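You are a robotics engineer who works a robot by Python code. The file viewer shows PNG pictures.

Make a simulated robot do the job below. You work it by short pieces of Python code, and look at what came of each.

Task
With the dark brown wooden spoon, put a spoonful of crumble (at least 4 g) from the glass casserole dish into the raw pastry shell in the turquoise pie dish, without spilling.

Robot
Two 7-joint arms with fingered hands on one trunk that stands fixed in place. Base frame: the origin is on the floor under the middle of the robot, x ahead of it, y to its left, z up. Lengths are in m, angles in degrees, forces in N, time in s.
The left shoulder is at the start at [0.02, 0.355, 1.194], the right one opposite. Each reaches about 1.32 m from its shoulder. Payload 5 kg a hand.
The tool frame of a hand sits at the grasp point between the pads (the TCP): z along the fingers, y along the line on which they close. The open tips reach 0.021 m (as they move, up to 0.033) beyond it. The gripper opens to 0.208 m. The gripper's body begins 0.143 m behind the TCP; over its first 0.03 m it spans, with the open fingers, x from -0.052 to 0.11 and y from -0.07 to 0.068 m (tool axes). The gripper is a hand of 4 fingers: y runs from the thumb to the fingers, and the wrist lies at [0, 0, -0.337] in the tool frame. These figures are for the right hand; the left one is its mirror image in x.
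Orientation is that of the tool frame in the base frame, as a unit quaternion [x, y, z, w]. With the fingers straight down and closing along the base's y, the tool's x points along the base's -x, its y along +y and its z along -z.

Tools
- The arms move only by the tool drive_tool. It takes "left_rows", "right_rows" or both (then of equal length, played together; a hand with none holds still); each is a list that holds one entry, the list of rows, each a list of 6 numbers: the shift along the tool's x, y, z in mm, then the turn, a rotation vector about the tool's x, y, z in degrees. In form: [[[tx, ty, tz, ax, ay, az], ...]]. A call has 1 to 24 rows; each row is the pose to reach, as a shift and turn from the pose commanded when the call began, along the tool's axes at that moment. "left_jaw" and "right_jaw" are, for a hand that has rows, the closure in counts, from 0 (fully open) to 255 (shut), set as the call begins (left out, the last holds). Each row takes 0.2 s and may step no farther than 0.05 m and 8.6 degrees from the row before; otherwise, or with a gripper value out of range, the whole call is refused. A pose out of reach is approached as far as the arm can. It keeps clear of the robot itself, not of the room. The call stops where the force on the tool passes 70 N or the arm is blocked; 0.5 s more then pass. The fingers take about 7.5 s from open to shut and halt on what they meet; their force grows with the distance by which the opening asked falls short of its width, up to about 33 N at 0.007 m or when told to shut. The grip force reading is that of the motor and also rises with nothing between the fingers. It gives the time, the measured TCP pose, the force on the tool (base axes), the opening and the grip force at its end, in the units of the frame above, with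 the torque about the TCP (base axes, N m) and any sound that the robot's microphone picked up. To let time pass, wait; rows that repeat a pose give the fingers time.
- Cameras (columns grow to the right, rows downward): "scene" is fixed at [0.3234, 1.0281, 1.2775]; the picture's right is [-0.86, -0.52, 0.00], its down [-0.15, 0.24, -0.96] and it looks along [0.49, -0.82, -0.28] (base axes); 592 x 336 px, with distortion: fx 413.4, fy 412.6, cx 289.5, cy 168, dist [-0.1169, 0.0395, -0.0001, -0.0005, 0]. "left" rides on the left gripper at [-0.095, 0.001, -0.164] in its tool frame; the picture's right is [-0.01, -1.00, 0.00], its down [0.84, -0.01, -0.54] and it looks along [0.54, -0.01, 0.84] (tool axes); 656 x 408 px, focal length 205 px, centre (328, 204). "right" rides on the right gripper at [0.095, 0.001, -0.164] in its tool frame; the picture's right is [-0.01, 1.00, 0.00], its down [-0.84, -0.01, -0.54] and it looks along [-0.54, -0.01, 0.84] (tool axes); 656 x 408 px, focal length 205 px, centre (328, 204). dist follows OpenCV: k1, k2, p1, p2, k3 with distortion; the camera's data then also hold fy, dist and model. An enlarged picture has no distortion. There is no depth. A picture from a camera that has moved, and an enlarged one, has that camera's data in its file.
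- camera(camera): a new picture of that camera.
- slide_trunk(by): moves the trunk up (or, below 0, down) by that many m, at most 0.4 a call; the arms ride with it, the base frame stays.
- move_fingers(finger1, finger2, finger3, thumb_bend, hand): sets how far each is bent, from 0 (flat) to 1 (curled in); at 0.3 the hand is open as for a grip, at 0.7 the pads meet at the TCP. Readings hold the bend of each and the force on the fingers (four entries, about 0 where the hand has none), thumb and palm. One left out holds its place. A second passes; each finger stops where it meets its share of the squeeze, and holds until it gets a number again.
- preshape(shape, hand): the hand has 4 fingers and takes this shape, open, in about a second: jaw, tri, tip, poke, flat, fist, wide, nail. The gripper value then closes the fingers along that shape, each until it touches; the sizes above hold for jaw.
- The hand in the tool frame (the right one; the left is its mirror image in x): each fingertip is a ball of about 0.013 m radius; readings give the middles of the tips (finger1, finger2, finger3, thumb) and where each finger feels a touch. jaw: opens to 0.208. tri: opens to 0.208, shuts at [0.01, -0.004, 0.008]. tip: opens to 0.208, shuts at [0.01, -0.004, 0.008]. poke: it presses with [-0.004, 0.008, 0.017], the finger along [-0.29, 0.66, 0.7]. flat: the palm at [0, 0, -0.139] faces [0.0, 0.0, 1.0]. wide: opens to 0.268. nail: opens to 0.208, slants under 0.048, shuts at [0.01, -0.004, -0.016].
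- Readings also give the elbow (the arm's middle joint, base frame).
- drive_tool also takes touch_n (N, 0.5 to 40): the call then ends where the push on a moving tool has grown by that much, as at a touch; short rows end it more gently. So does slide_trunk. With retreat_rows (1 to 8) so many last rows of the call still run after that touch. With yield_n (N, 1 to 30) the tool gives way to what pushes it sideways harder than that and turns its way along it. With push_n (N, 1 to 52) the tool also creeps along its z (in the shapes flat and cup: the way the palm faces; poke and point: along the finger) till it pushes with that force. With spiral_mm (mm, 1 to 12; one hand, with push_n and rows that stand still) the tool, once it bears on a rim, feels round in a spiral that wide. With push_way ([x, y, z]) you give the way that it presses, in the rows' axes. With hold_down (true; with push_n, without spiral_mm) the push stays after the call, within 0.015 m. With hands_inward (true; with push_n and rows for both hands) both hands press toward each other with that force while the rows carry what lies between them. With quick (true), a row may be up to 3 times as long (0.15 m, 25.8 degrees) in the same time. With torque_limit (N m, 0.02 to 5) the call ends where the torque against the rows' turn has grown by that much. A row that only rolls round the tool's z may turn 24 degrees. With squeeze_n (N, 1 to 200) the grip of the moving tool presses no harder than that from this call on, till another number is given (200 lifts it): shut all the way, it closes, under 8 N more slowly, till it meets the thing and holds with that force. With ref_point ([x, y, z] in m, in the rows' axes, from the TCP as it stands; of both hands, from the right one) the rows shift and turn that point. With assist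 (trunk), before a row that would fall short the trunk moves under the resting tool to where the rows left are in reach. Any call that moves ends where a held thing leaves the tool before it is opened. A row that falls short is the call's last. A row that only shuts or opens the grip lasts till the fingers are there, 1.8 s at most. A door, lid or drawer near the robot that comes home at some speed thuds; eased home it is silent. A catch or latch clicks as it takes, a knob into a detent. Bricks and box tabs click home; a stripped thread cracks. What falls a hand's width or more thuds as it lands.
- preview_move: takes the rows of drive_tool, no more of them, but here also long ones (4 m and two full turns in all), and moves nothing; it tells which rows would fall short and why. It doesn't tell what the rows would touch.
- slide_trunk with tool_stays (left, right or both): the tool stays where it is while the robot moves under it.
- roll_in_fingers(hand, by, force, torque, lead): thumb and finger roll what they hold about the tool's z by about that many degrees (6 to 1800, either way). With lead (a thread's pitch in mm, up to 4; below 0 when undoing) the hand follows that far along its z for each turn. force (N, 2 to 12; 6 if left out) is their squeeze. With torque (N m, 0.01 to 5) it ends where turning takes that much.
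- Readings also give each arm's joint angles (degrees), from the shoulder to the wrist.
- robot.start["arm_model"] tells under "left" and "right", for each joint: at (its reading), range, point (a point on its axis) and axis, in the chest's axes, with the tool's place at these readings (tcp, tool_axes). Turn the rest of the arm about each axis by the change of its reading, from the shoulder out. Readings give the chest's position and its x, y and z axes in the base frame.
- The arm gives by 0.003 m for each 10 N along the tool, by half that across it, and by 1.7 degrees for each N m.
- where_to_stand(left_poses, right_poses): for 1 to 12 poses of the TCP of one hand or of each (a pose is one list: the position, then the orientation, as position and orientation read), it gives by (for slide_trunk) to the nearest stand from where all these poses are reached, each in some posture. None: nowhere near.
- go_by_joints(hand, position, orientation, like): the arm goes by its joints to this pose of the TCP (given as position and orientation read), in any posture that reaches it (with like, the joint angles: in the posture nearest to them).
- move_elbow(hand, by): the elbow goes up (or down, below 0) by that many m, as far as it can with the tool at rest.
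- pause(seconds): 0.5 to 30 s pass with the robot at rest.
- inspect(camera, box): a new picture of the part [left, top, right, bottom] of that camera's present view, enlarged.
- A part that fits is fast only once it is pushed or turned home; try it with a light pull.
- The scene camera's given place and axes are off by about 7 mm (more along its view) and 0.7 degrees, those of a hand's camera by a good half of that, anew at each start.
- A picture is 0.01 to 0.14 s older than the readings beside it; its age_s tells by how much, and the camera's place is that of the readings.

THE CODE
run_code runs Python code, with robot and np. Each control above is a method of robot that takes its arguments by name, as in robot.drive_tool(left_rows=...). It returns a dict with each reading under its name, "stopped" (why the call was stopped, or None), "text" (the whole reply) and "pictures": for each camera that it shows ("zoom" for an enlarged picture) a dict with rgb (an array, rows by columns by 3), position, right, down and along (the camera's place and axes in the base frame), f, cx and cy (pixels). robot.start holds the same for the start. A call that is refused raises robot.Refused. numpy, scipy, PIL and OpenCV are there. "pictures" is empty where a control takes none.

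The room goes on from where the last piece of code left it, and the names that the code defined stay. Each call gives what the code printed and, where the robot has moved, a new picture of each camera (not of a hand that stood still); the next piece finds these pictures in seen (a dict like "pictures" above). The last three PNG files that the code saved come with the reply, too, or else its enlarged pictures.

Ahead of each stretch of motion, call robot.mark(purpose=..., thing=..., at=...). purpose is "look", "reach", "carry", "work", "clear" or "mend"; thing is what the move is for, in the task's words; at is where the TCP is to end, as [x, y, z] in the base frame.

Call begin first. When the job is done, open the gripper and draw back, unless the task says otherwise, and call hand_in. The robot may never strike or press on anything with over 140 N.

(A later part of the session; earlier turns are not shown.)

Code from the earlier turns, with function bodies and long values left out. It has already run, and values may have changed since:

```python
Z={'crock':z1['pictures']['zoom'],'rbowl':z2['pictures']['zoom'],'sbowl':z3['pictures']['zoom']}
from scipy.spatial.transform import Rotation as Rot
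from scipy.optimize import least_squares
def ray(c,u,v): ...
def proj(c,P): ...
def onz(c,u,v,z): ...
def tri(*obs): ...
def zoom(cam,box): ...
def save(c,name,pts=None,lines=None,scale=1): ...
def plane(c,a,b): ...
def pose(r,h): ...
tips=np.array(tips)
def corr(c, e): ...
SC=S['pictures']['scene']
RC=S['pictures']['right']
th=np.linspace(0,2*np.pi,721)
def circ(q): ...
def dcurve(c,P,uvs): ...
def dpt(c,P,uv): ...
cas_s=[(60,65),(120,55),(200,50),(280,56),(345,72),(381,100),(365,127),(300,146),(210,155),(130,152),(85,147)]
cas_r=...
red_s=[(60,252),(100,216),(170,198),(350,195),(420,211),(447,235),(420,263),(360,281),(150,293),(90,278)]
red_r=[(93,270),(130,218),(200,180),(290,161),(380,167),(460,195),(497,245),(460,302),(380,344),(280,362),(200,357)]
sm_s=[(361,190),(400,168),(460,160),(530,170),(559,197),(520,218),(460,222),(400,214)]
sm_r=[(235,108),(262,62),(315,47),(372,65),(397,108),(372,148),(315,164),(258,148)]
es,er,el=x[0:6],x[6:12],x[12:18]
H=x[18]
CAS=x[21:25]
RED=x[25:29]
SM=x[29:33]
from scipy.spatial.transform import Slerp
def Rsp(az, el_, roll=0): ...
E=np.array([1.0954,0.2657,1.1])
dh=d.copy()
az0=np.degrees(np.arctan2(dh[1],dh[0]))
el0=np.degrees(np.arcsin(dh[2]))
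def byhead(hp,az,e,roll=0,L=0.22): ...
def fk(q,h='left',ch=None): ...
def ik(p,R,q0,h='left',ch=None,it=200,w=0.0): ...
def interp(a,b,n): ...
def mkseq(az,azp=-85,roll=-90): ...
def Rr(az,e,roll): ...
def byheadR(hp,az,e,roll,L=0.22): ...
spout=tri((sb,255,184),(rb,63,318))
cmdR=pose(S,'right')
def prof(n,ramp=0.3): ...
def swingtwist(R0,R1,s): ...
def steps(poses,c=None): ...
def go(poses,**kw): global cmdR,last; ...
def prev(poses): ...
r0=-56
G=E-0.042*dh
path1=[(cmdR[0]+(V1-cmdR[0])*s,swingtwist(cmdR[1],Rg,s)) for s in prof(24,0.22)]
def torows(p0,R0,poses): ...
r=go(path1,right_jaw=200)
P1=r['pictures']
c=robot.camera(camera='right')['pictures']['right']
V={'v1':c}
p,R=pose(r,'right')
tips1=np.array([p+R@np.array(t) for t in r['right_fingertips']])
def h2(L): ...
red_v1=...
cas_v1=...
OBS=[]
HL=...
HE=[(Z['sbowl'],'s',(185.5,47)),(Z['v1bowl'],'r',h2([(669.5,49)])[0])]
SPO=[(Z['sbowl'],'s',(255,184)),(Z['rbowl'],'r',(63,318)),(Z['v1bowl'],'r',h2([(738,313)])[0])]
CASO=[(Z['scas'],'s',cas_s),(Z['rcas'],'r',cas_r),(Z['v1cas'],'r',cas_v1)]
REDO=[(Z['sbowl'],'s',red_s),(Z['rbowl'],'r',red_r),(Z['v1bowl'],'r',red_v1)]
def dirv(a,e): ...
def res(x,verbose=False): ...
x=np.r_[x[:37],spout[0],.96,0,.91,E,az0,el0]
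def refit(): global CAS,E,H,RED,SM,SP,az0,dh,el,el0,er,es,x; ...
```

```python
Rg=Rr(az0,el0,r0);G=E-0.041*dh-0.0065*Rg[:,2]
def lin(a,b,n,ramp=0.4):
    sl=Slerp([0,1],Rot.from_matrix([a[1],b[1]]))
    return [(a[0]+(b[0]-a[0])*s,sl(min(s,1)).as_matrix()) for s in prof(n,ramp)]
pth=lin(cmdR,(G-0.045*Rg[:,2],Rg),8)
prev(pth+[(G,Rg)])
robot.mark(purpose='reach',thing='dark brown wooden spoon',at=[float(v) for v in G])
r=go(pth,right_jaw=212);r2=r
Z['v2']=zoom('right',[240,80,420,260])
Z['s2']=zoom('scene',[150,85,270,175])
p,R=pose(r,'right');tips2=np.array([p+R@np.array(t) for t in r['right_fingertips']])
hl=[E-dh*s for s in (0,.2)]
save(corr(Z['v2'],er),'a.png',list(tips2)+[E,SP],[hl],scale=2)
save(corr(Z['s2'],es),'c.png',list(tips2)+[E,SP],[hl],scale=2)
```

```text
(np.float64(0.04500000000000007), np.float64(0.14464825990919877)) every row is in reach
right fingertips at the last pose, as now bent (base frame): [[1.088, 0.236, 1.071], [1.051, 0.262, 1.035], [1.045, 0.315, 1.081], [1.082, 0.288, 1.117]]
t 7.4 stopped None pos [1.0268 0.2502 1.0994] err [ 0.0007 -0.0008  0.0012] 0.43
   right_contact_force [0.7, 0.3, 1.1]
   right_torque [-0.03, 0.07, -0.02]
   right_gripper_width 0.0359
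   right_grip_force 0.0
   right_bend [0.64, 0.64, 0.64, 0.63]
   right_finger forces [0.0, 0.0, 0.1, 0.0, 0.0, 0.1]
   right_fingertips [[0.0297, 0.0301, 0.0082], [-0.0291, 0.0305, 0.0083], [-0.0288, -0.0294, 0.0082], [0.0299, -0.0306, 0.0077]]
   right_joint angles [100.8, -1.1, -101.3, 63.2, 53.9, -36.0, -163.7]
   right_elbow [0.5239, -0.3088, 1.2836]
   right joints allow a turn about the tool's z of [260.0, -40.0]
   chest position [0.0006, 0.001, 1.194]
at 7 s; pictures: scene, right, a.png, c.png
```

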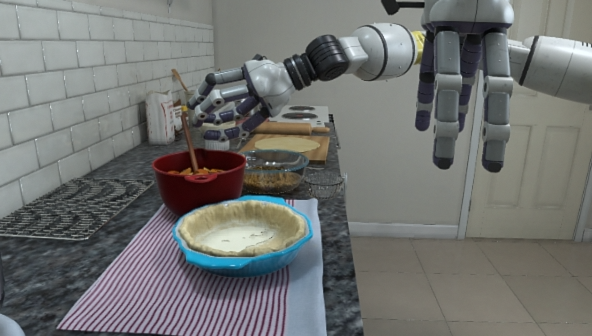

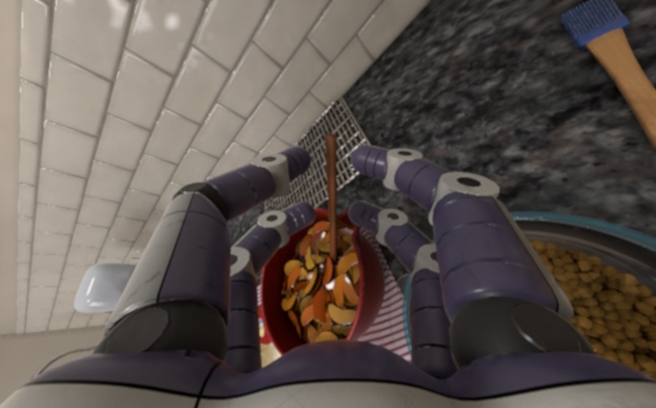

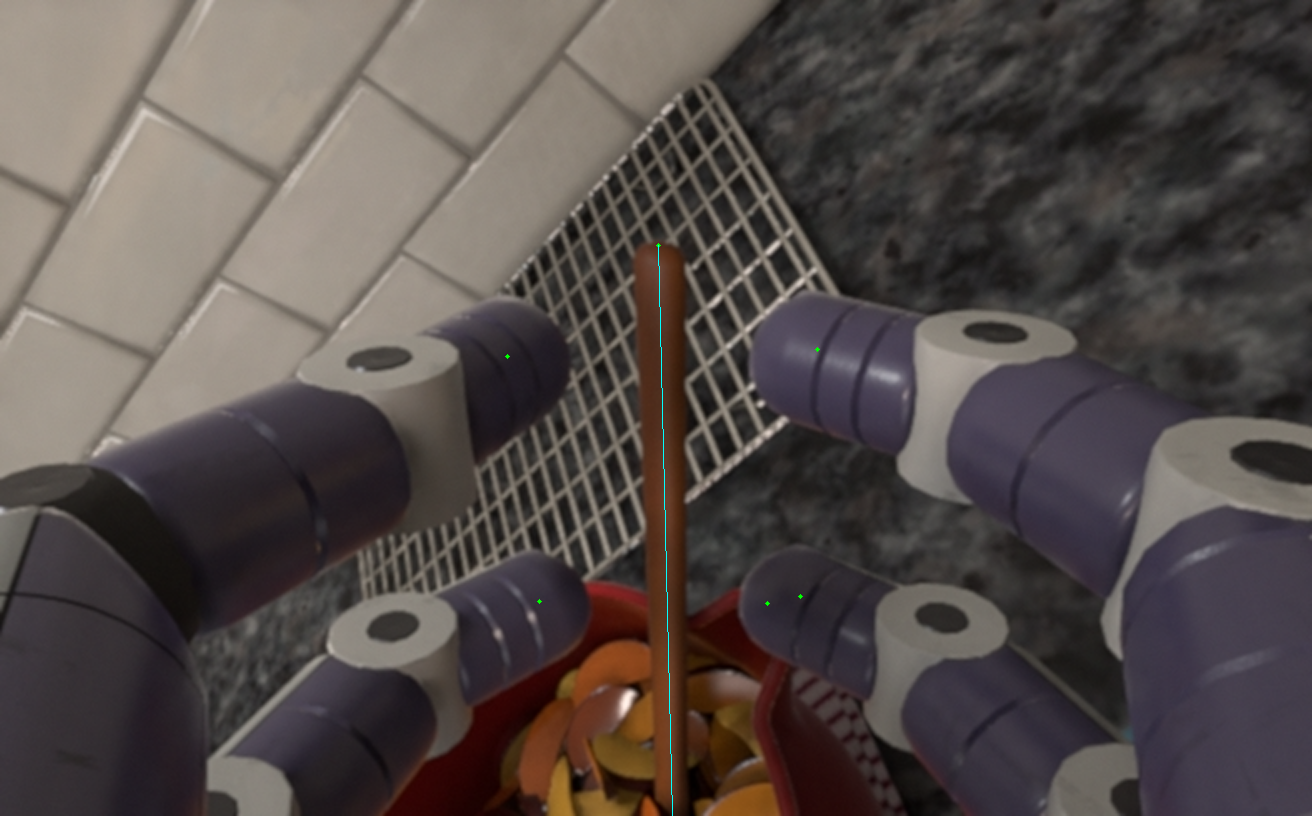

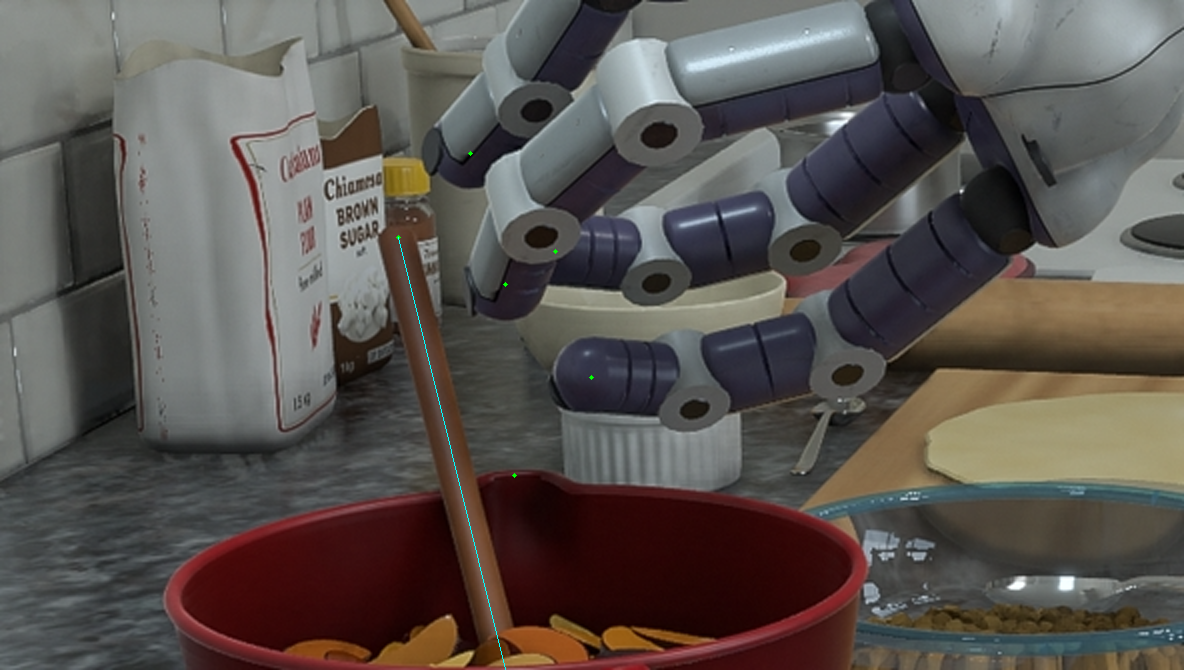

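```python
G=G+0.0005*Rg[:,1]
r=go(lin(cmdR,(G,Rg),5))
Z['v3']=zoom('right',[240,110,420,290]);Z['s3']=zoom('scene',[150,85,270,175])
if r['stopped'] is None and max(r['right_finger forces'])<1:
    r=go([(G,Rg)]*3,right_jaw=255)
Z['v4']=zoom('right',[240,110,420,290]);Z['s4']=zoom('scene',[150,85,270,175])
r4=r
p,R=pose(r,'right');tips4=np.array([p+R@np.array(t) for t in r['right_fingertips']])
save(corr(Z['v4'],er),'a.png',list(tips4)+[E,SP],[hl],scale=2)
save(corr(Z['s4'],es),'c.png',list(tips4)+[E,SP],[hl],scale=2)
```

```text
t 8.7 stopped None pos [1.0592 0.2707 1.0789] err [-0.0012 -0.0013  0.0008] 0.43
   right_contact_force [-0.9, -0.1, -0.1]
   right_torque [-0.01, 0.01, -0.03]
   right_gripper_width 0.0359
   right_grip_force 0.0
   right_bend [0.64, 0.63, 0.64, 0.63]
   right_finger forces [0.1, 0.0, 0.0, 0.0, 0.1, 0.0]
   right_fingertips [[0.0297, 0.0301, 0.0082], [-0.0291, 0.0305, 0.0083], [-0.0288, -0.0294, 0.0082], [0.0299, -0.0306, 0.0077]]
   right_joint angles [100.2, -6.6, -105.7, 52.5, 61.0, -30.4, -168.6]
   right_elbow [0.5146, -0.2614, 1.2744]
   right joints allow a turn about the tool's z of [260.0, -10.0]
   chest position [0.0001, -0.0006, 1.195]
t 10.9 stopped None pos [1.0597 0.271  1.079 ] err [-0.0007 -0.001   0.0009] 0.25
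   right_contact_force [1.1, -0.9, 0.3]
   right_mean force [0.04, 0.03, 0.29]
   right_torque [-0.02, -0.12, 0.09]
   right_gripper_width 0.0096
   right_grip_force 33.1
   right_bend [0.7, 0.7, 0.7, 0.68]
   right_finger forces [27.8, 27.7, 25.8, 0.0, 29.2, 0.1]
   right_fingertips [[0.0293, 0.0147, 0.0057], [-0.0288, 0.0142, 0.0059], [-0.0293, -0.0152, 0.0062], [0.029, -0.0151, 0.008]]
   right_touch [[0.0292, 0.0045, 0.0052], [-0.0301, 0.0056, 0.0037], [-0.0292, -0.006, 0.0087], [0.0296, -0.0064, 0.0084]]
   right_joint angles [100.2, -6.6, -105.8, 52.6, 60.1, -30.1, -168.0]
   right_elbow [0.5152, -0.2627, 1.2711]
   right joints allow a turn about the tool's z of [260.0, -10.0]
   chest position [0.0002, -0.0007, 1.195]
at 11 s; pictures: scene, right, a.png, c.png
```

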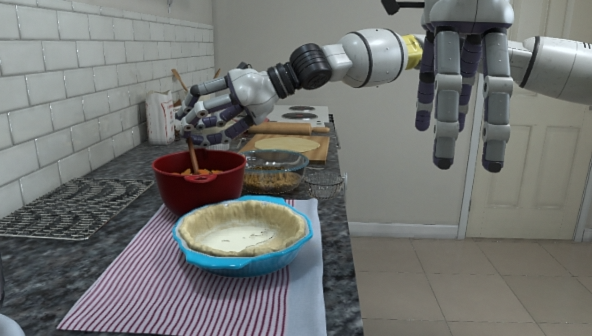

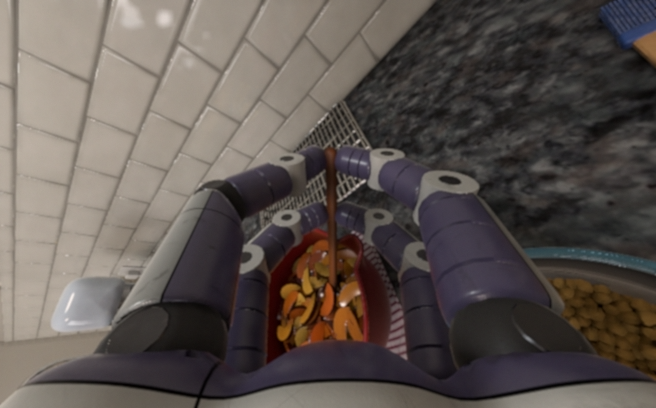

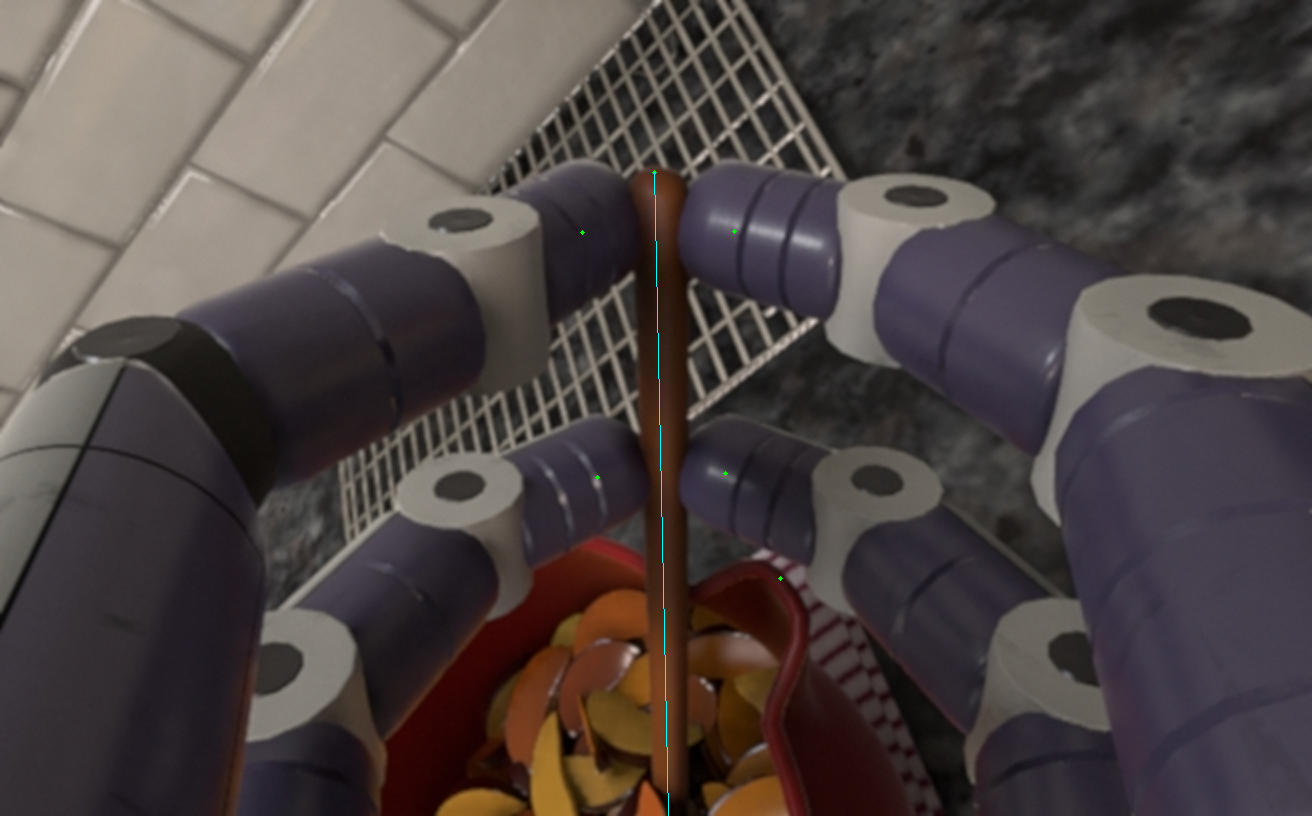

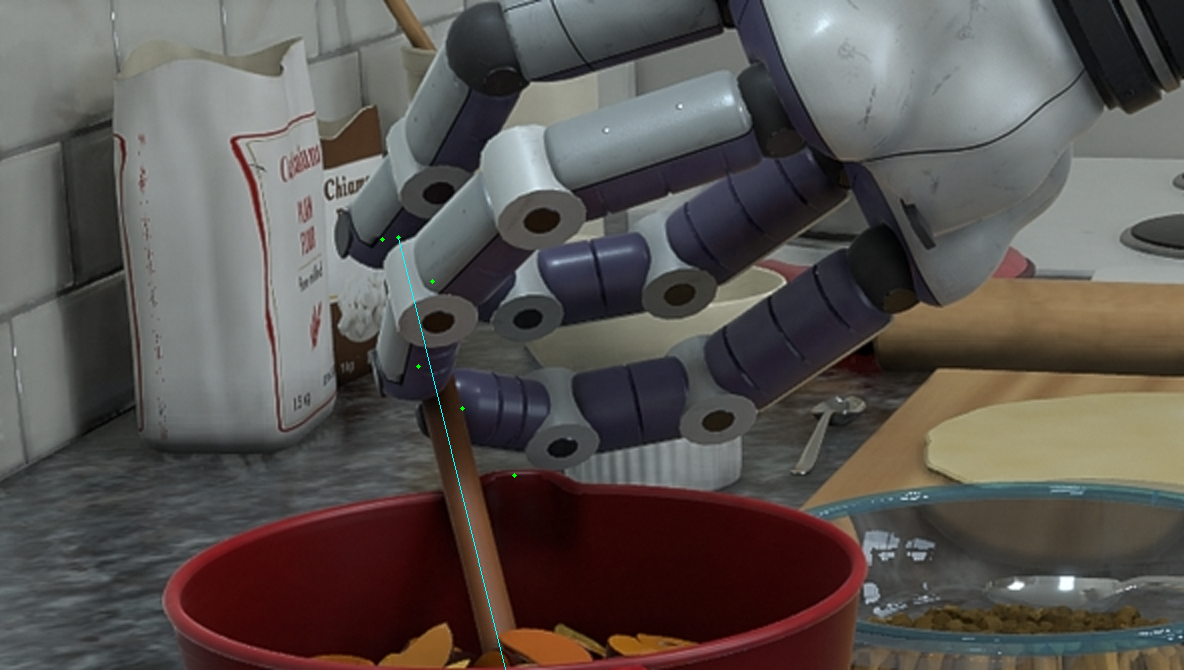

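```python
GRASP=(G.copy(),Rg.copy());E0=E.copy();AZ0,EL0=az0,el0
LT=0.27  # TCP to spoon tip, first guess
def bytip(tp,az,e,roll=r0,L=None):
    R=Rr(az,e,roll);return np.array(tp)+(L or LT)*R[:,0]-0.0065*R[:,2],R
tip0=G-LT*Rg[:,0]+0.0065*Rg[:,2];print(tip0)
ss=np.linspace(0,0.14,141);els=EL0+(75-EL0)*np.sin(np.pi/2*np.clip(ss/0.125,0,1))
tp=tip0+np.vstack([np.zeros(3),np.cumsum([dirv(AZ0,e)*0.001 for e in els[:-1]],0)])
OUT=[]
for s in prof(20,0.3)*0.14:
    OUT.append(bytip([np.interp(s,ss,tp[:,k]) for k in range(3)],AZ0,np.interp(s,ss,els)))
print(tp[-1]);prev(OUT)
if 'every row' in robot.preview_move(right_rows=[torows(*cmdR,OUT)])['text']:
    robot.mark(purpose='carry',thing='dark brown wooden spoon',at=[float(v) for v in OUT[-1][0]])
    r=go(OUT);r5=r
    Z['v5']=zoom('right',[270,270,400,351]);Z['s5']=zoom('scene',[140,80,280,190])
    save(Z['v5'],'a.png',scale=2);save(Z['s5'],'c.png',scale=2)
```

```text
[0.8925 0.3983 0.9085]
[0.9433 0.3621 1.0307]
(np.float64(0.021971766747843763), np.float64(4.1881561949472)) every row is in reach
right fingertips at the last pose, as now bent (base frame): [[1.01, 0.303, 1.318], [0.999, 0.311, 1.261], [0.99, 0.339, 1.268], [1.003, 0.33, 1.324]]
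t 18.1 stopped None pos [0.9939 0.3193 1.2949] err [-0.0003  0.0001  0.0025] 0.32
   right_contact_force [-0.5, -0.7, -1.1]
   right_torque [-0.05, -0.04, -0.02]
   right_gripper_width 0.0096
   right_grip_force 33.2
   right_bend [0.7, 0.7, 0.7, 0.68]
   right_finger forces [29.9, 27.6, 26.8, 0.0, 30.8, 0.0]
   right_fingertips [[0.0293, 0.0147, 0.0057], [-0.0288, 0.0142, 0.0059], [-0.0289, -0.0145, 0.0069], [0.0288, -0.0157, 0.0073]]
   right_touch [[0.0292, 0.0054, 0.0048], [-0.0303, 0.006, 0.0048], [-0.0288, -0.0056, 0.0082], [0.029, -0.0067, 0.0079]]
   right_joint angles [115.6, -11.2, -110.3, 62.8, 37.2, -44.6, -163.5]
   right_elbow [0.4716, -0.2248, 1.3947]
   right joints allow a turn about the tool's z of [170.0, -10.0]
   chest position [0.0001, -0.0006, 1.195]
at 18 s; pictures: scene, right, a.png, c.png
```

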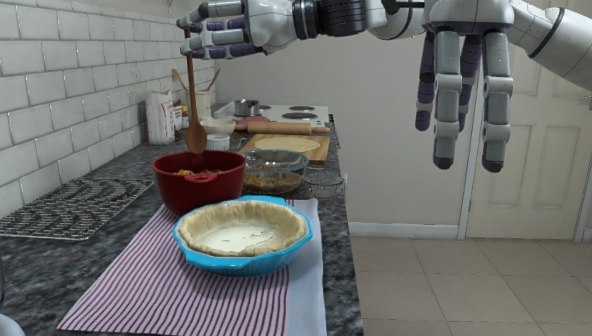

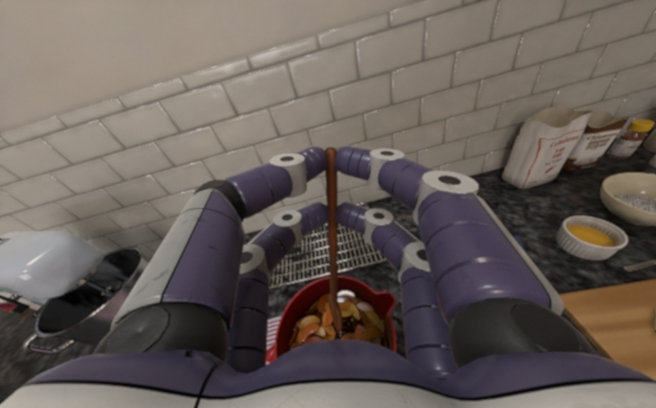

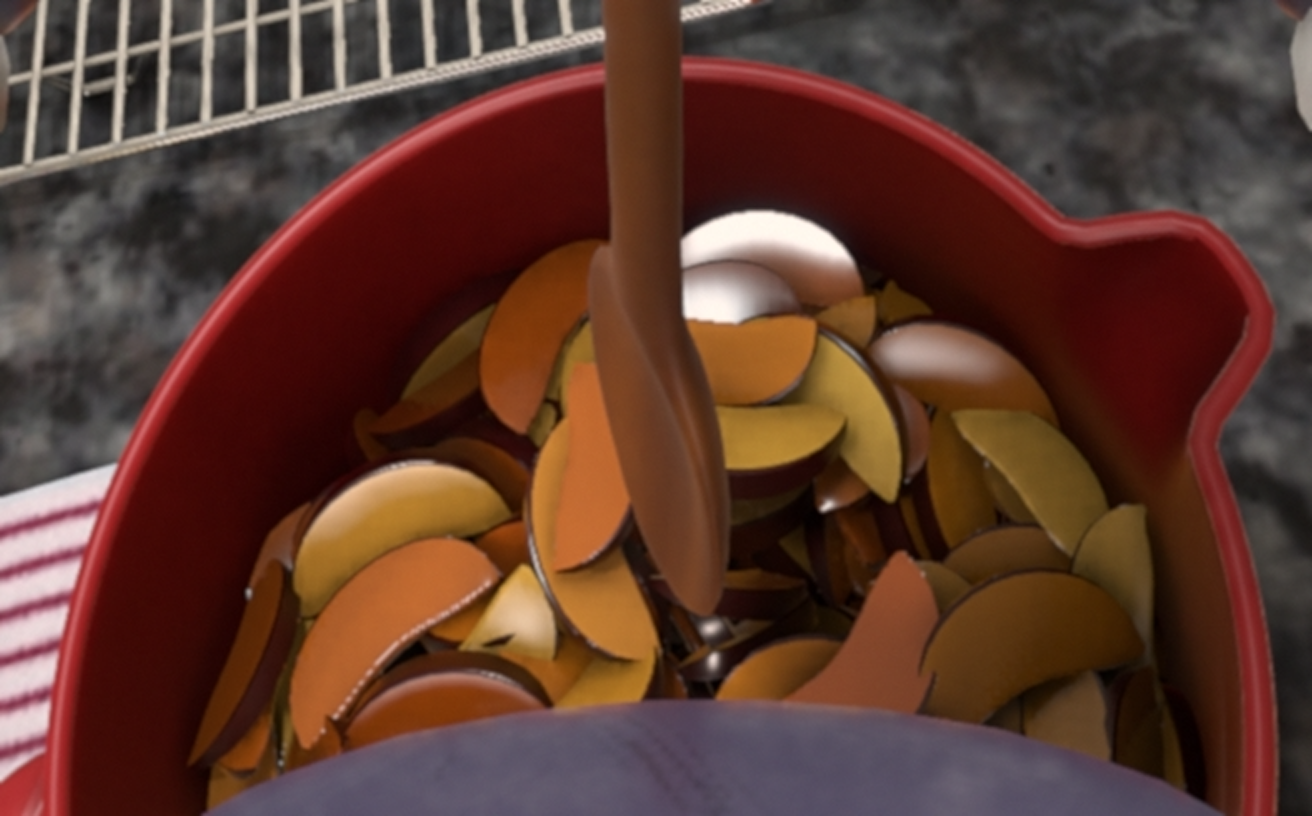

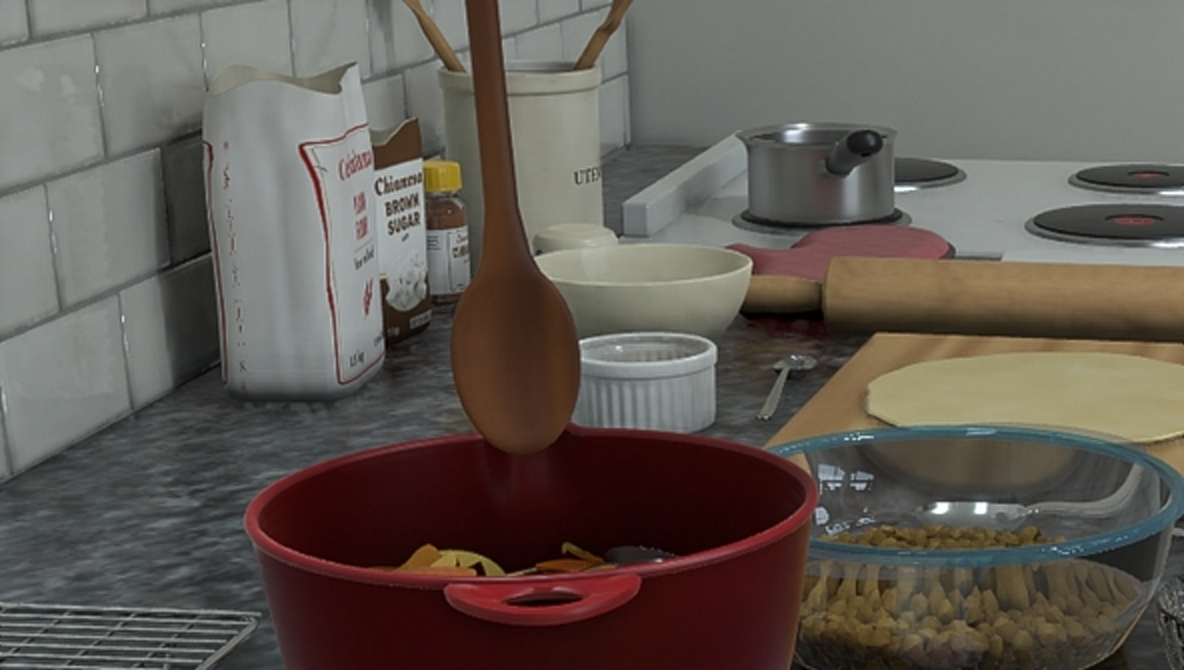

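```python
def avgzoom(cam,box,n=4):
    cs=[zoom(cam,box) for _ in range(n)];c=dict(cs[0]);c['rgb']=np.mean([k['rgb'] for k in cs],0).astype(np.uint8);return c
Z['v5b']=avgzoom('right',[300,288,372,333]);Z['s5b']=avgzoom('scene',[160,112,236,158])
def bright(c,g=1.8):
    c=dict(c);c['rgb']=np.clip(c['rgb']*g,0,255).astype(np.uint8);return c
p5,R5=pose(r5,'right')
axis=[p5+R5@np.array([-s,0,.0065]) for s in np.arange(0.16,0.285,.01)]
save(bright(corr(Z['v5b'],er)),'a.png',axis,scale=2);save(bright(corr(Z['s5b'],es)),'c.png',axis,scale=2)
```

```text
at 18 s; pictures: a.png, c.png
```

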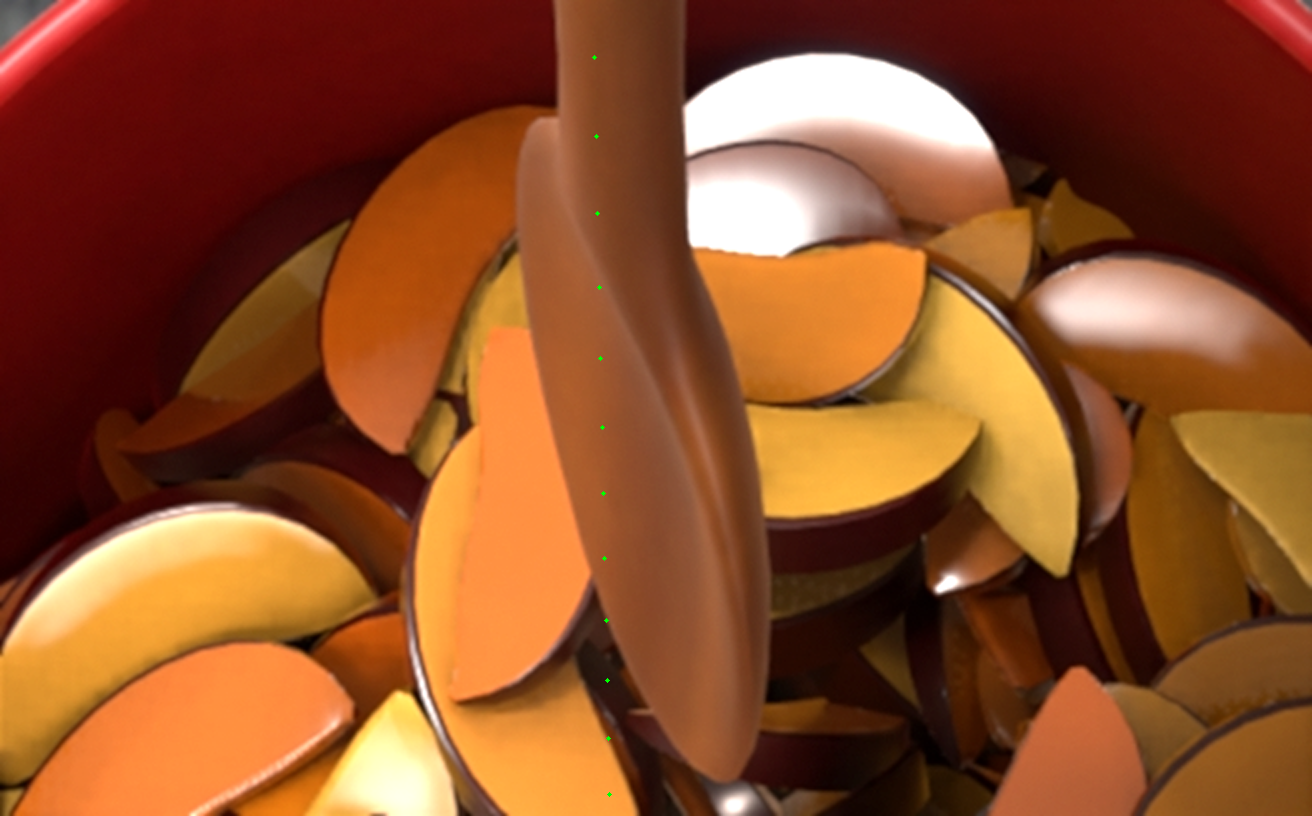

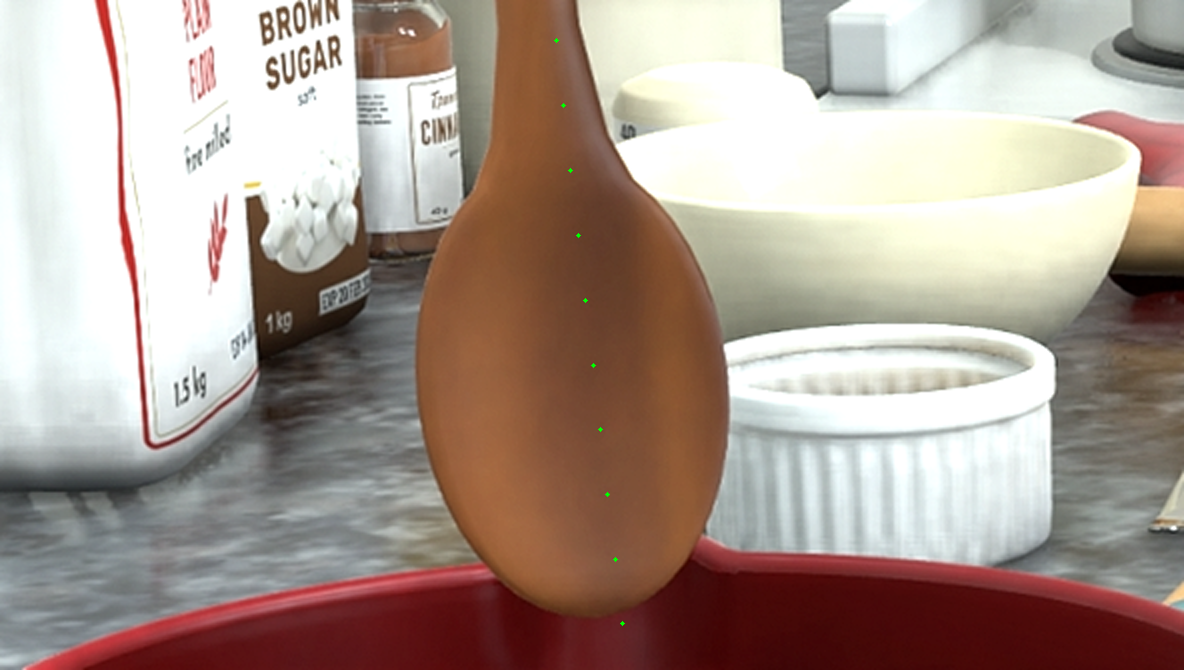

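```python
hv=h2([(545,120),(522,165),(522,260),(547,400),(577,530),(612,630),(662,723),(700,767),(728,775),(746,730),(738,620),(715,520),(675,400)])
hs=h2([(455,218),(428,280),(418,360),(428,450),(462,535),(510,587),(585,613),(650,592),(700,525),(725,440),(724,350),(700,270),(660,208)])
def headcurve(q):
    Rh=Rot.from_euler('xyz',[q[5],0,0],degrees=True).as_matrix()
    Rh=Rh@Rot.from_euler('yz',[q[6],q[7]],degrees=True).as_matrix()
    return q[:3]+np.stack([q[3]*np.cos(th),q[4]*np.sin(th),0*th],1)@Rh.T,Rh
def rh(q):
    P=p5+headcurve(q)[0]@R5.T
    return np.r_[np.array(dcurve(corr(Z['v5b'],er),P,hv))*.33,np.array(dcurve(corr(Z['s5b'],es),P,hs))*.9]*1000
so=least_squares(rh,[-.215,.004,.007,.034,.0235,-65,0,0],x_scale=[.001]*5+[1]*3);hq=so.x;print(hq,so.fun.round(1))
Rh=headcurve(hq)[1];print(Rh,'normal',-Rh[:,2])
print('expected normal',GRASP[1].T@(-Rr(AZ0,EL0,0)[:,2]))
P=p5+headcurve(hq)[0]@R5.T
save(bright(corr(Z['v5b'],er)),'a.png',None,[P],scale=2)
# crumble bed outline as seen through the opening
bed_r=[(124,248),(140,280),(180,303),(235,314),(290,308),(335,282),(358,252)]
bed_v1=h2([(505,345),(472,382),(830,323),(885,372),(935,440),(940,500)])
bed_s=[(85,141),(130,133),(190,130),(250,134),(283,141)]
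def rbed(q):
    return np.r_[dcurve(corr(Z['rcas'],er),circ(q),bed_r),dcurve(corr(Z['v1cas'],er),circ(q),bed_v1),dcurve(corr(Z['scas'],es),circ(q),bed_s)]*1000
so=least_squares(rbed,[CAS[0],CAS[1],.925,.08],x_scale=.001);BED=so.x;print('bed',BED,so.fun.round(1))
save(corr(Z['scas'],es),'b.png',None,[circ(BED),circ(CAS),circ([CAS[0],CAS[1],.90,.08])],scale=2)
save(corr(Z['rcas'],er),'c.png',None,[circ(BED),circ(CAS),circ([CAS[0],CAS[1],.90,.08])],scale=2)
```

```text
[ -0.2224   0.0019   0.011    0.0356   0.0232 -66.9444   1.1664   1.7601] [-0.6  0.2  0.1  0.1 -0.4 -0.5  0.1  0.6  0.4 -0.3 -0.3  0.1  0.7  0.1  0.1  0.2  0.1 -0.2 -0.   0.1 -0.2  0.  -0.2 -0.3 -0.1  0.3]
[[ 0.9993 -0.0307  0.0203]
 [-0.0067  0.3914  0.9202]
 [-0.0362 -0.9197  0.391 ]] normal [-0.0203 -0.9202 -0.391 ]
expected normal [ 0.     -0.829  -0.5592]
bed [0.9129 0.1309 0.9393 0.0873] [-2.2  1.9  1.2  1.8  2.2 -1.6 -0.3 -2.1  1.8 -0.  -4.   6.6 -2.8 -0.4 -0.8 -1.3 -1.7 -2.4]
at 18 s; pictures: a.png, b.png, c.png
```

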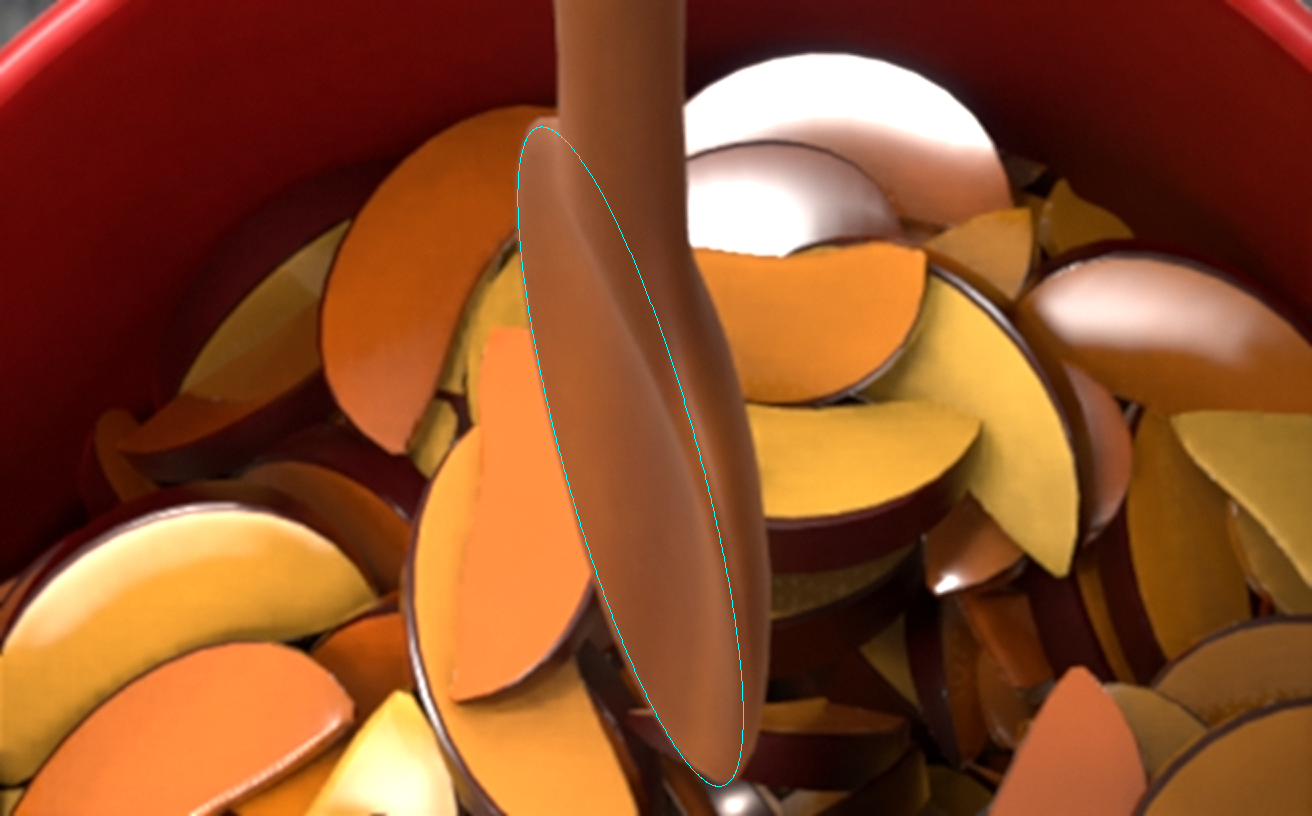

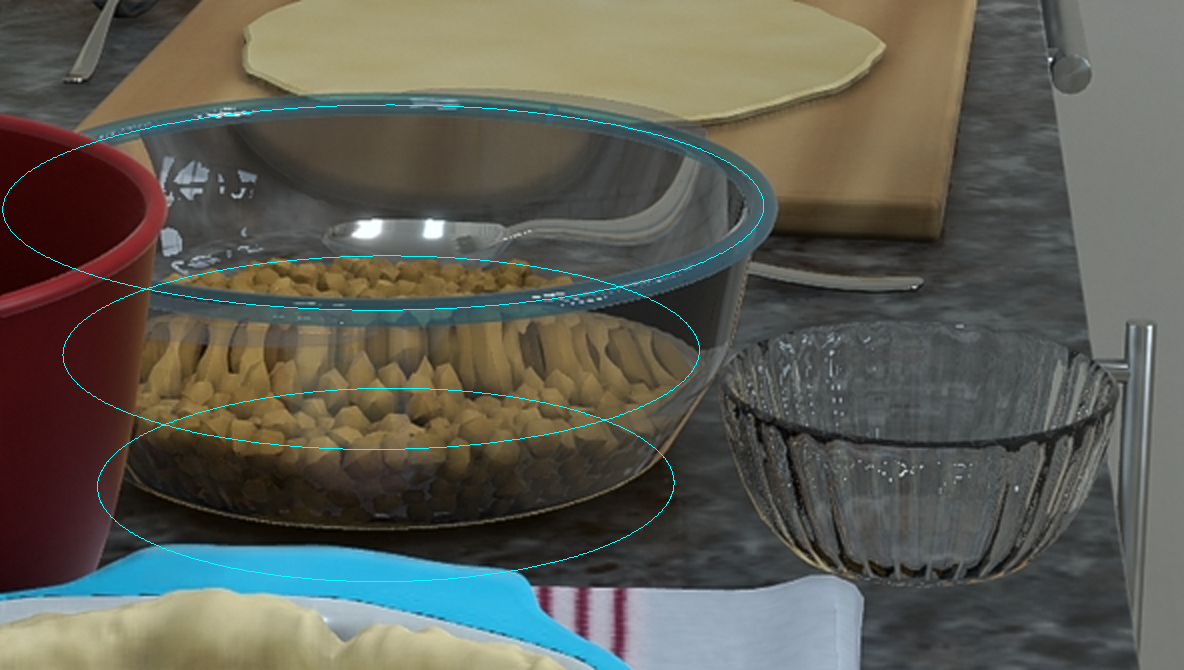

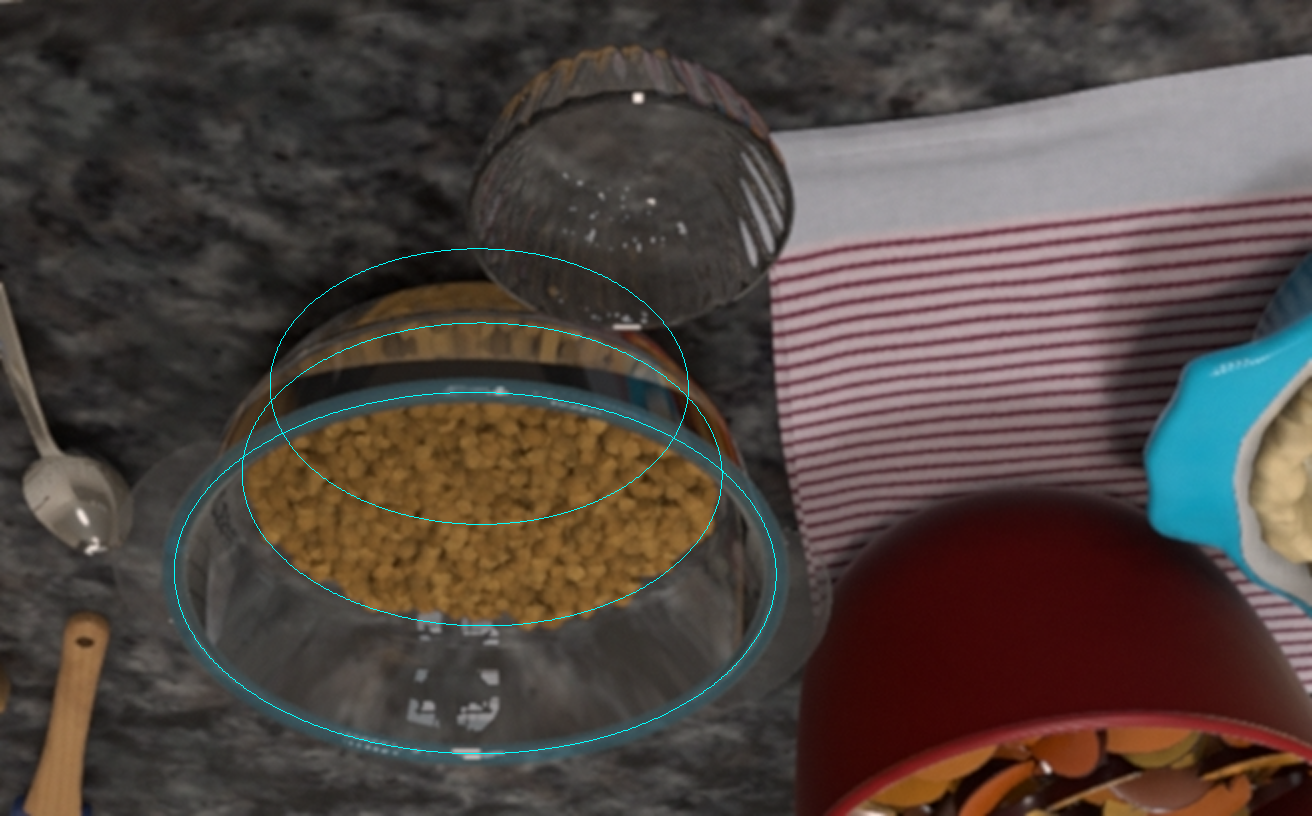

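```python
# outer profile envelope of casserole from silhouettes
sil=[(corr(Z['scas'],es),h2([(375,526),(500,519),(600,495),(660,458),(700,400),(735,320),(200,505),(140,475)])),(corr(Z['rcas'],er),h2([(465,282),(380,296),(310,340),(250,400),(700,400)]))]
for zz in [.905,.91,.915,.92,.925,.93,.94,.95,.96,.97]:
    print(zz,np.array([np.linalg.norm(onz(c,u,v,zz)[:2]-CAS[:2]) for c,L in sil for u,v in L]).round(3))
v1=corr(V['v1'],er)
print('board corner',tri((v1,565.5,75),(corr(Z['r2'],er),84,271)))
print('metal spoon tip',tri((corr(Z['v1cas'],er),*h2([(995,207)])[0]),(corr(Z['rcas'],er),50,277)))
print('brush end',tri((v1,549,121),(corr(Z['rcas'],er),43,307)))
HC=hq[:3].copy()
a_=np.array([0,0,.0065])-HC;a_/=np.linalg.norm(a_);n_=-Rh[:,2];n_=n_-a_*(a_@n_);n_/=np.linalg.norm(n_)
RS=np.stack([a_,np.cross(-n_,a_),-n_],1)   # spoon frame in tool frame
TIP=HC-0.0355*a_
def sp_pose(P,az,e,roll=0,ref=None):
    R=Rr(az,e,roll)@RS.T;ref=TIP if ref is None else ref
    return np.array(P)-R@ref,R
def sp_state(ps,ref=None):
    p,R=ps;ref=TIP if ref is None else ref;Q=R@RS;d=Q[:,0]
    az=np.degrees(np.arctan2(d[1],d[0]));e=np.degrees(np.arcsin(d[2]))
    roll=-Rot.from_matrix(Rr(az,e,0).T@Q).as_rotvec(degrees=True)[0]
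    return np.r_[p+R@ref,az,e,roll]
print(sp_state(cmdR),sp_state(GRASP))
from scipy.interpolate import PchipInterpolator,CubicSpline
def sp_path(W,n,ramp=0.3,ref=None,rotw=0.002,t=None):
    W=np.array(W,float)
    if t is None:
        ps=[sp_pose(w[:3],*w[3:],ref=ref) for w in W]
        t=np.r_[0,np.cumsum([np.hypot(np.linalg.norm(W[i+1,:3]-W[i,:3]),rotw*np.degrees(Rot.from_matrix(ps[i][1].T@ps[i+1][1]).magnitude())) for i in range(len(W)-1)])]
    t=np.array(t,float);F=PchipInterpolator(t/t[-1],W)
    return [sp_pose(w[:3],*w[3:],ref=ref) for w in F(prof(n,ramp))]
AZS=-60;f=-dirv(AZS,0)
def cs(r_,z,e,roll=0): return np.r_[np.r_[CAS[:2],z]+r_*f,AZS,e,roll]
s0=sp_state(cmdR)
T1=sp_path([s0,[.94,.31,1.058,-42,70,6],[.932,.225,1.055,-52,60,3],[.93,.135,1.015,-58,53,1],cs(-.035,.953,50)],14)
SCOOP=sp_path([cs(-.035,.953,50),cs(-.012,.923,44),cs(.025,.920,33),cs(.06,.923,25.5),cs(.073,.937,19.5),cs(.076,.958,12.5),cs(.068,.992,3)],24,ramp=.15)
prev(T1+SCOOP[2::3])
for ps in SCOOP:
    st=sp_state(ps);rim=np.r_[CAS[:2],CAS[2]+.002]-0.1*f
    print(st.round(3),ps[0].round(3),'rim gap',round(float((st[:3]-rim)@(ps[1]@n_)),4))
```

```text
0.905 [0.053 0.057 0.065 0.076 0.105 0.168 0.061 0.068 0.068 0.07  0.072 0.087 0.084]
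0.91 [0.066 0.068 0.072 0.077 0.097 0.155 0.069 0.071 0.074 0.075 0.075 0.086 0.084]
0.915 [0.08  0.081 0.081 0.08  0.091 0.143 0.079 0.076 0.079 0.08  0.078 0.086 0.084]
0.92 [0.093 0.093 0.09  0.085 0.088 0.132 0.09  0.084 0.085 0.085 0.081 0.086 0.085]
0.925 [0.107 0.106 0.101 0.092 0.087 0.121 0.102 0.092 0.091 0.09  0.085 0.087 0.086]
0.93 [0.12  0.119 0.113 0.101 0.089 0.112 0.114 0.103 0.096 0.095 0.088 0.088 0.087]
0.94 [0.147 0.146 0.137 0.121 0.099 0.1   0.139 0.125 0.107 0.105 0.097 0.092 0.092]
0.95 [0.175 0.173 0.163 0.145 0.116 0.096 0.165 0.15  0.118 0.116 0.106 0.098 0.097]
0.96 [0.202 0.199 0.189 0.17  0.138 0.104 0.192 0.175 0.13  0.127 0.115 0.104 0.105]
0.97 [0.229 0.226 0.215 0.196 0.162 0.119 0.218 0.202 0.141 0.137 0.125 0.112 0.113]
board corner (array([ 1.1336, -0.0099,  0.9281]), [np.float64(0.0007999498817223321), np.float64(0.0007999498817223196)])
metal spoon tip (array([1.0106, 0.0104, 0.9288]), [np.float64(0.003316031413928151), np.float64(0.0033160314139280716)])
brush end (array([1.0811, 0.0122, 0.9111]), [np.float64(0.0012816601042565203), np.float64(0.0012816601042565012)])
[  0.9514   0.3602   1.0411 -38.3873  76.0399   8.1714] [  0.9045   0.3937   0.9122 -36.397   39.1953  10.4074]
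(np.float64(0.04817824140986127), np.float64(8.489074090103538)) every row is in reach
right fingertips at the last pose, as now bent (base frame): [[1.017, -0.064, 0.995], [0.987, -0.015, 0.992], [0.997, -0.008, 1.018], [1.028, -0.057, 1.021]]
[  0.93    0.099   0.951 -60.     49.853  -0.   ] [ 1.007 -0.046  1.15 ] rim gap 0.0299
[  0.929   0.101   0.947 -60.     49.375  -0.   ] [ 1.007 -0.046  1.144] rim gap 0.0279
[  0.927   0.104   0.94  -60.     48.466   0.   ] [ 1.007 -0.045  1.135] rim gap 0.0247
[  0.924   0.109   0.931 -60.     46.984   0.   ] [ 1.006 -0.045  1.121] rim gap 0.0209
[  0.921   0.115   0.925 -60.     45.247   0.   ] [ 1.006 -0.044  1.11 ] rim gap 0.0184
[  0.918   0.121   0.923 -60.     43.304   0.   ] [ 1.005 -0.043  1.101] rim gap 0.0181
[  0.914   0.128   0.921 -60.     40.837   0.   ] [ 1.005 -0.043  1.092] rim gap 0.0179
[  0.909   0.136   0.921 -60.     38.029   0.   ] [ 1.005 -0.042  1.082] rim gap 0.0172
[  0.904   0.144   0.92  -60.     35.22   -0.   ] [ 1.004 -0.041  1.071] rim gap 0.0161
[  0.9     0.152   0.92  -60.     32.75    0.   ] [ 1.003 -0.038  1.062] rim gap 0.0152
[  0.895   0.16    0.92  -60.     30.709  -0.   ] [ 1.    -0.034  1.054] rim gap 0.0155
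[  0.89    0.169   0.921 -60.     28.837   0.   ] [ 0.997 -0.029  1.048] rim gap 0.0161
[  0.885   0.177   0.922 -60.     26.884  -0.   ] [ 0.995 -0.025  1.041] rim gap 0.0159
[  0.882   0.183   0.924 -60.     24.593   0.   ] [ 0.993 -0.022  1.034] rim gap 0.0142
[  0.878   0.189   0.93  -60.     21.867   0.   ] [ 0.992 -0.02   1.029] rim gap 0.0144
[  0.876   0.193   0.938 -60.     19.052   0.   ] [ 0.993 -0.021  1.025] rim gap 0.0143
[  0.875   0.194   0.946 -60.     16.197  -0.   ] [ 0.994 -0.023  1.021] rim gap 0.0137
[  0.875   0.195   0.955 -60.     13.378   0.   ] [ 0.995 -0.025  1.017] rim gap 0.0137
[  0.875   0.195   0.964 -60.     10.753   0.   ] [ 0.996 -0.027  1.014] rim gap 0.014
[  0.876   0.194   0.972 -60.      8.226   0.   ] [ 0.998 -0.03   1.012] rim gap 0.0146
[  0.877   0.192   0.981 -60.      5.868  -0.   ] [ 1.    -0.033  1.01 ] rim gap 0.0156
[  0.878   0.19    0.987 -60.      4.25   -0.   ] [ 1.001 -0.036  1.009] rim gap 0.0167
[  0.879   0.189   0.991 -60.      3.309   0.   ] [ 1.002 -0.037  1.008] rim gap 0.0175
[  0.879   0.188   0.992 -60.      3.     -0.   ] [ 1.002 -0.038  1.008] rim gap 0.0178
at 18 s; pictures: scene
```

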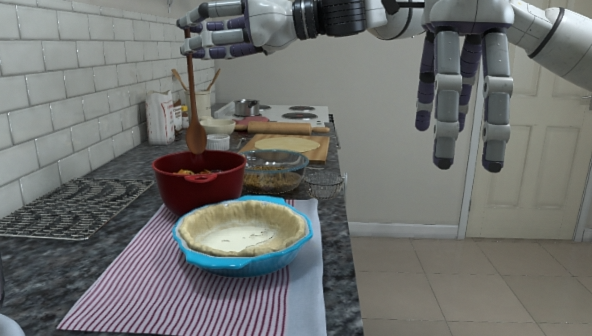

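```python
T1=sp_path([s0,[.942,.31,1.058,-43,70,6],[.934,.225,1.055,-52,60,3],[.93,.135,1.015,-58,53,1],cs(-.035,.953,50)],16)
robot.mark(purpose='carry',thing='dark brown wooden spoon to the glass casserole dish',at=[float(v) for v in T1[-1][0]])
r=go(T1);r6=r
def headworld(r):
    p,R=pose(r,'right');return p+headcurve(hq)[0]@R.T
Z['v6']=zoom('right',[250,250,420,356]);Z['s6']=zoom('scene',[215,125,335,200])
save(corr(Z['v6'],er),'a.png',None,[headworld(r),circ(CAS),circ(BED)],scale=2);save(corr(Z['s6'],es),'c.png',None,[headworld(r),circ(CAS)],scale=2)
```

```text
t 21.8 stopped None pos [ 1.0072 -0.0466  1.154 ] err [ 0.     -0.0005  0.0017] 0.19
   right_contact_force [0.3, 0.5, -0.8]
   right_torque [-0.02, 0.02, 0.0]
   right_gripper_width 0.0096
   right_grip_force 32.7
   right_bend [0.7, 0.7, 0.7, 0.68]
   right_finger forces [28.9, 27.8, 26.4, 0.0, 30.0, 0.1]
   right_fingertips [[0.0289, 0.0151, 0.0069], [-0.0288, 0.0142, 0.0059], [-0.0289, -0.0145, 0.0069], [0.0288, -0.0157, 0.0073]]
   right_touch [[0.0296, 0.0047, 0.0047], [-0.0299, 0.0063, 0.0056], [-0.0288, -0.0054, 0.0086], [0.0287, -0.0055, 0.0079]]
   right_joint angles [108.6, 24.1, -109.0, 95.9, 26.2, -52.8, -137.6]
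   right_elbow [0.48, -0.5313, 1.3329]
   right joints allow a turn about the tool's z of [300.0, -70.0]
   chest position [0.0003, -0.0, 1.1928]
at 22 s; pictures: scene, right, a.png, c.png
```

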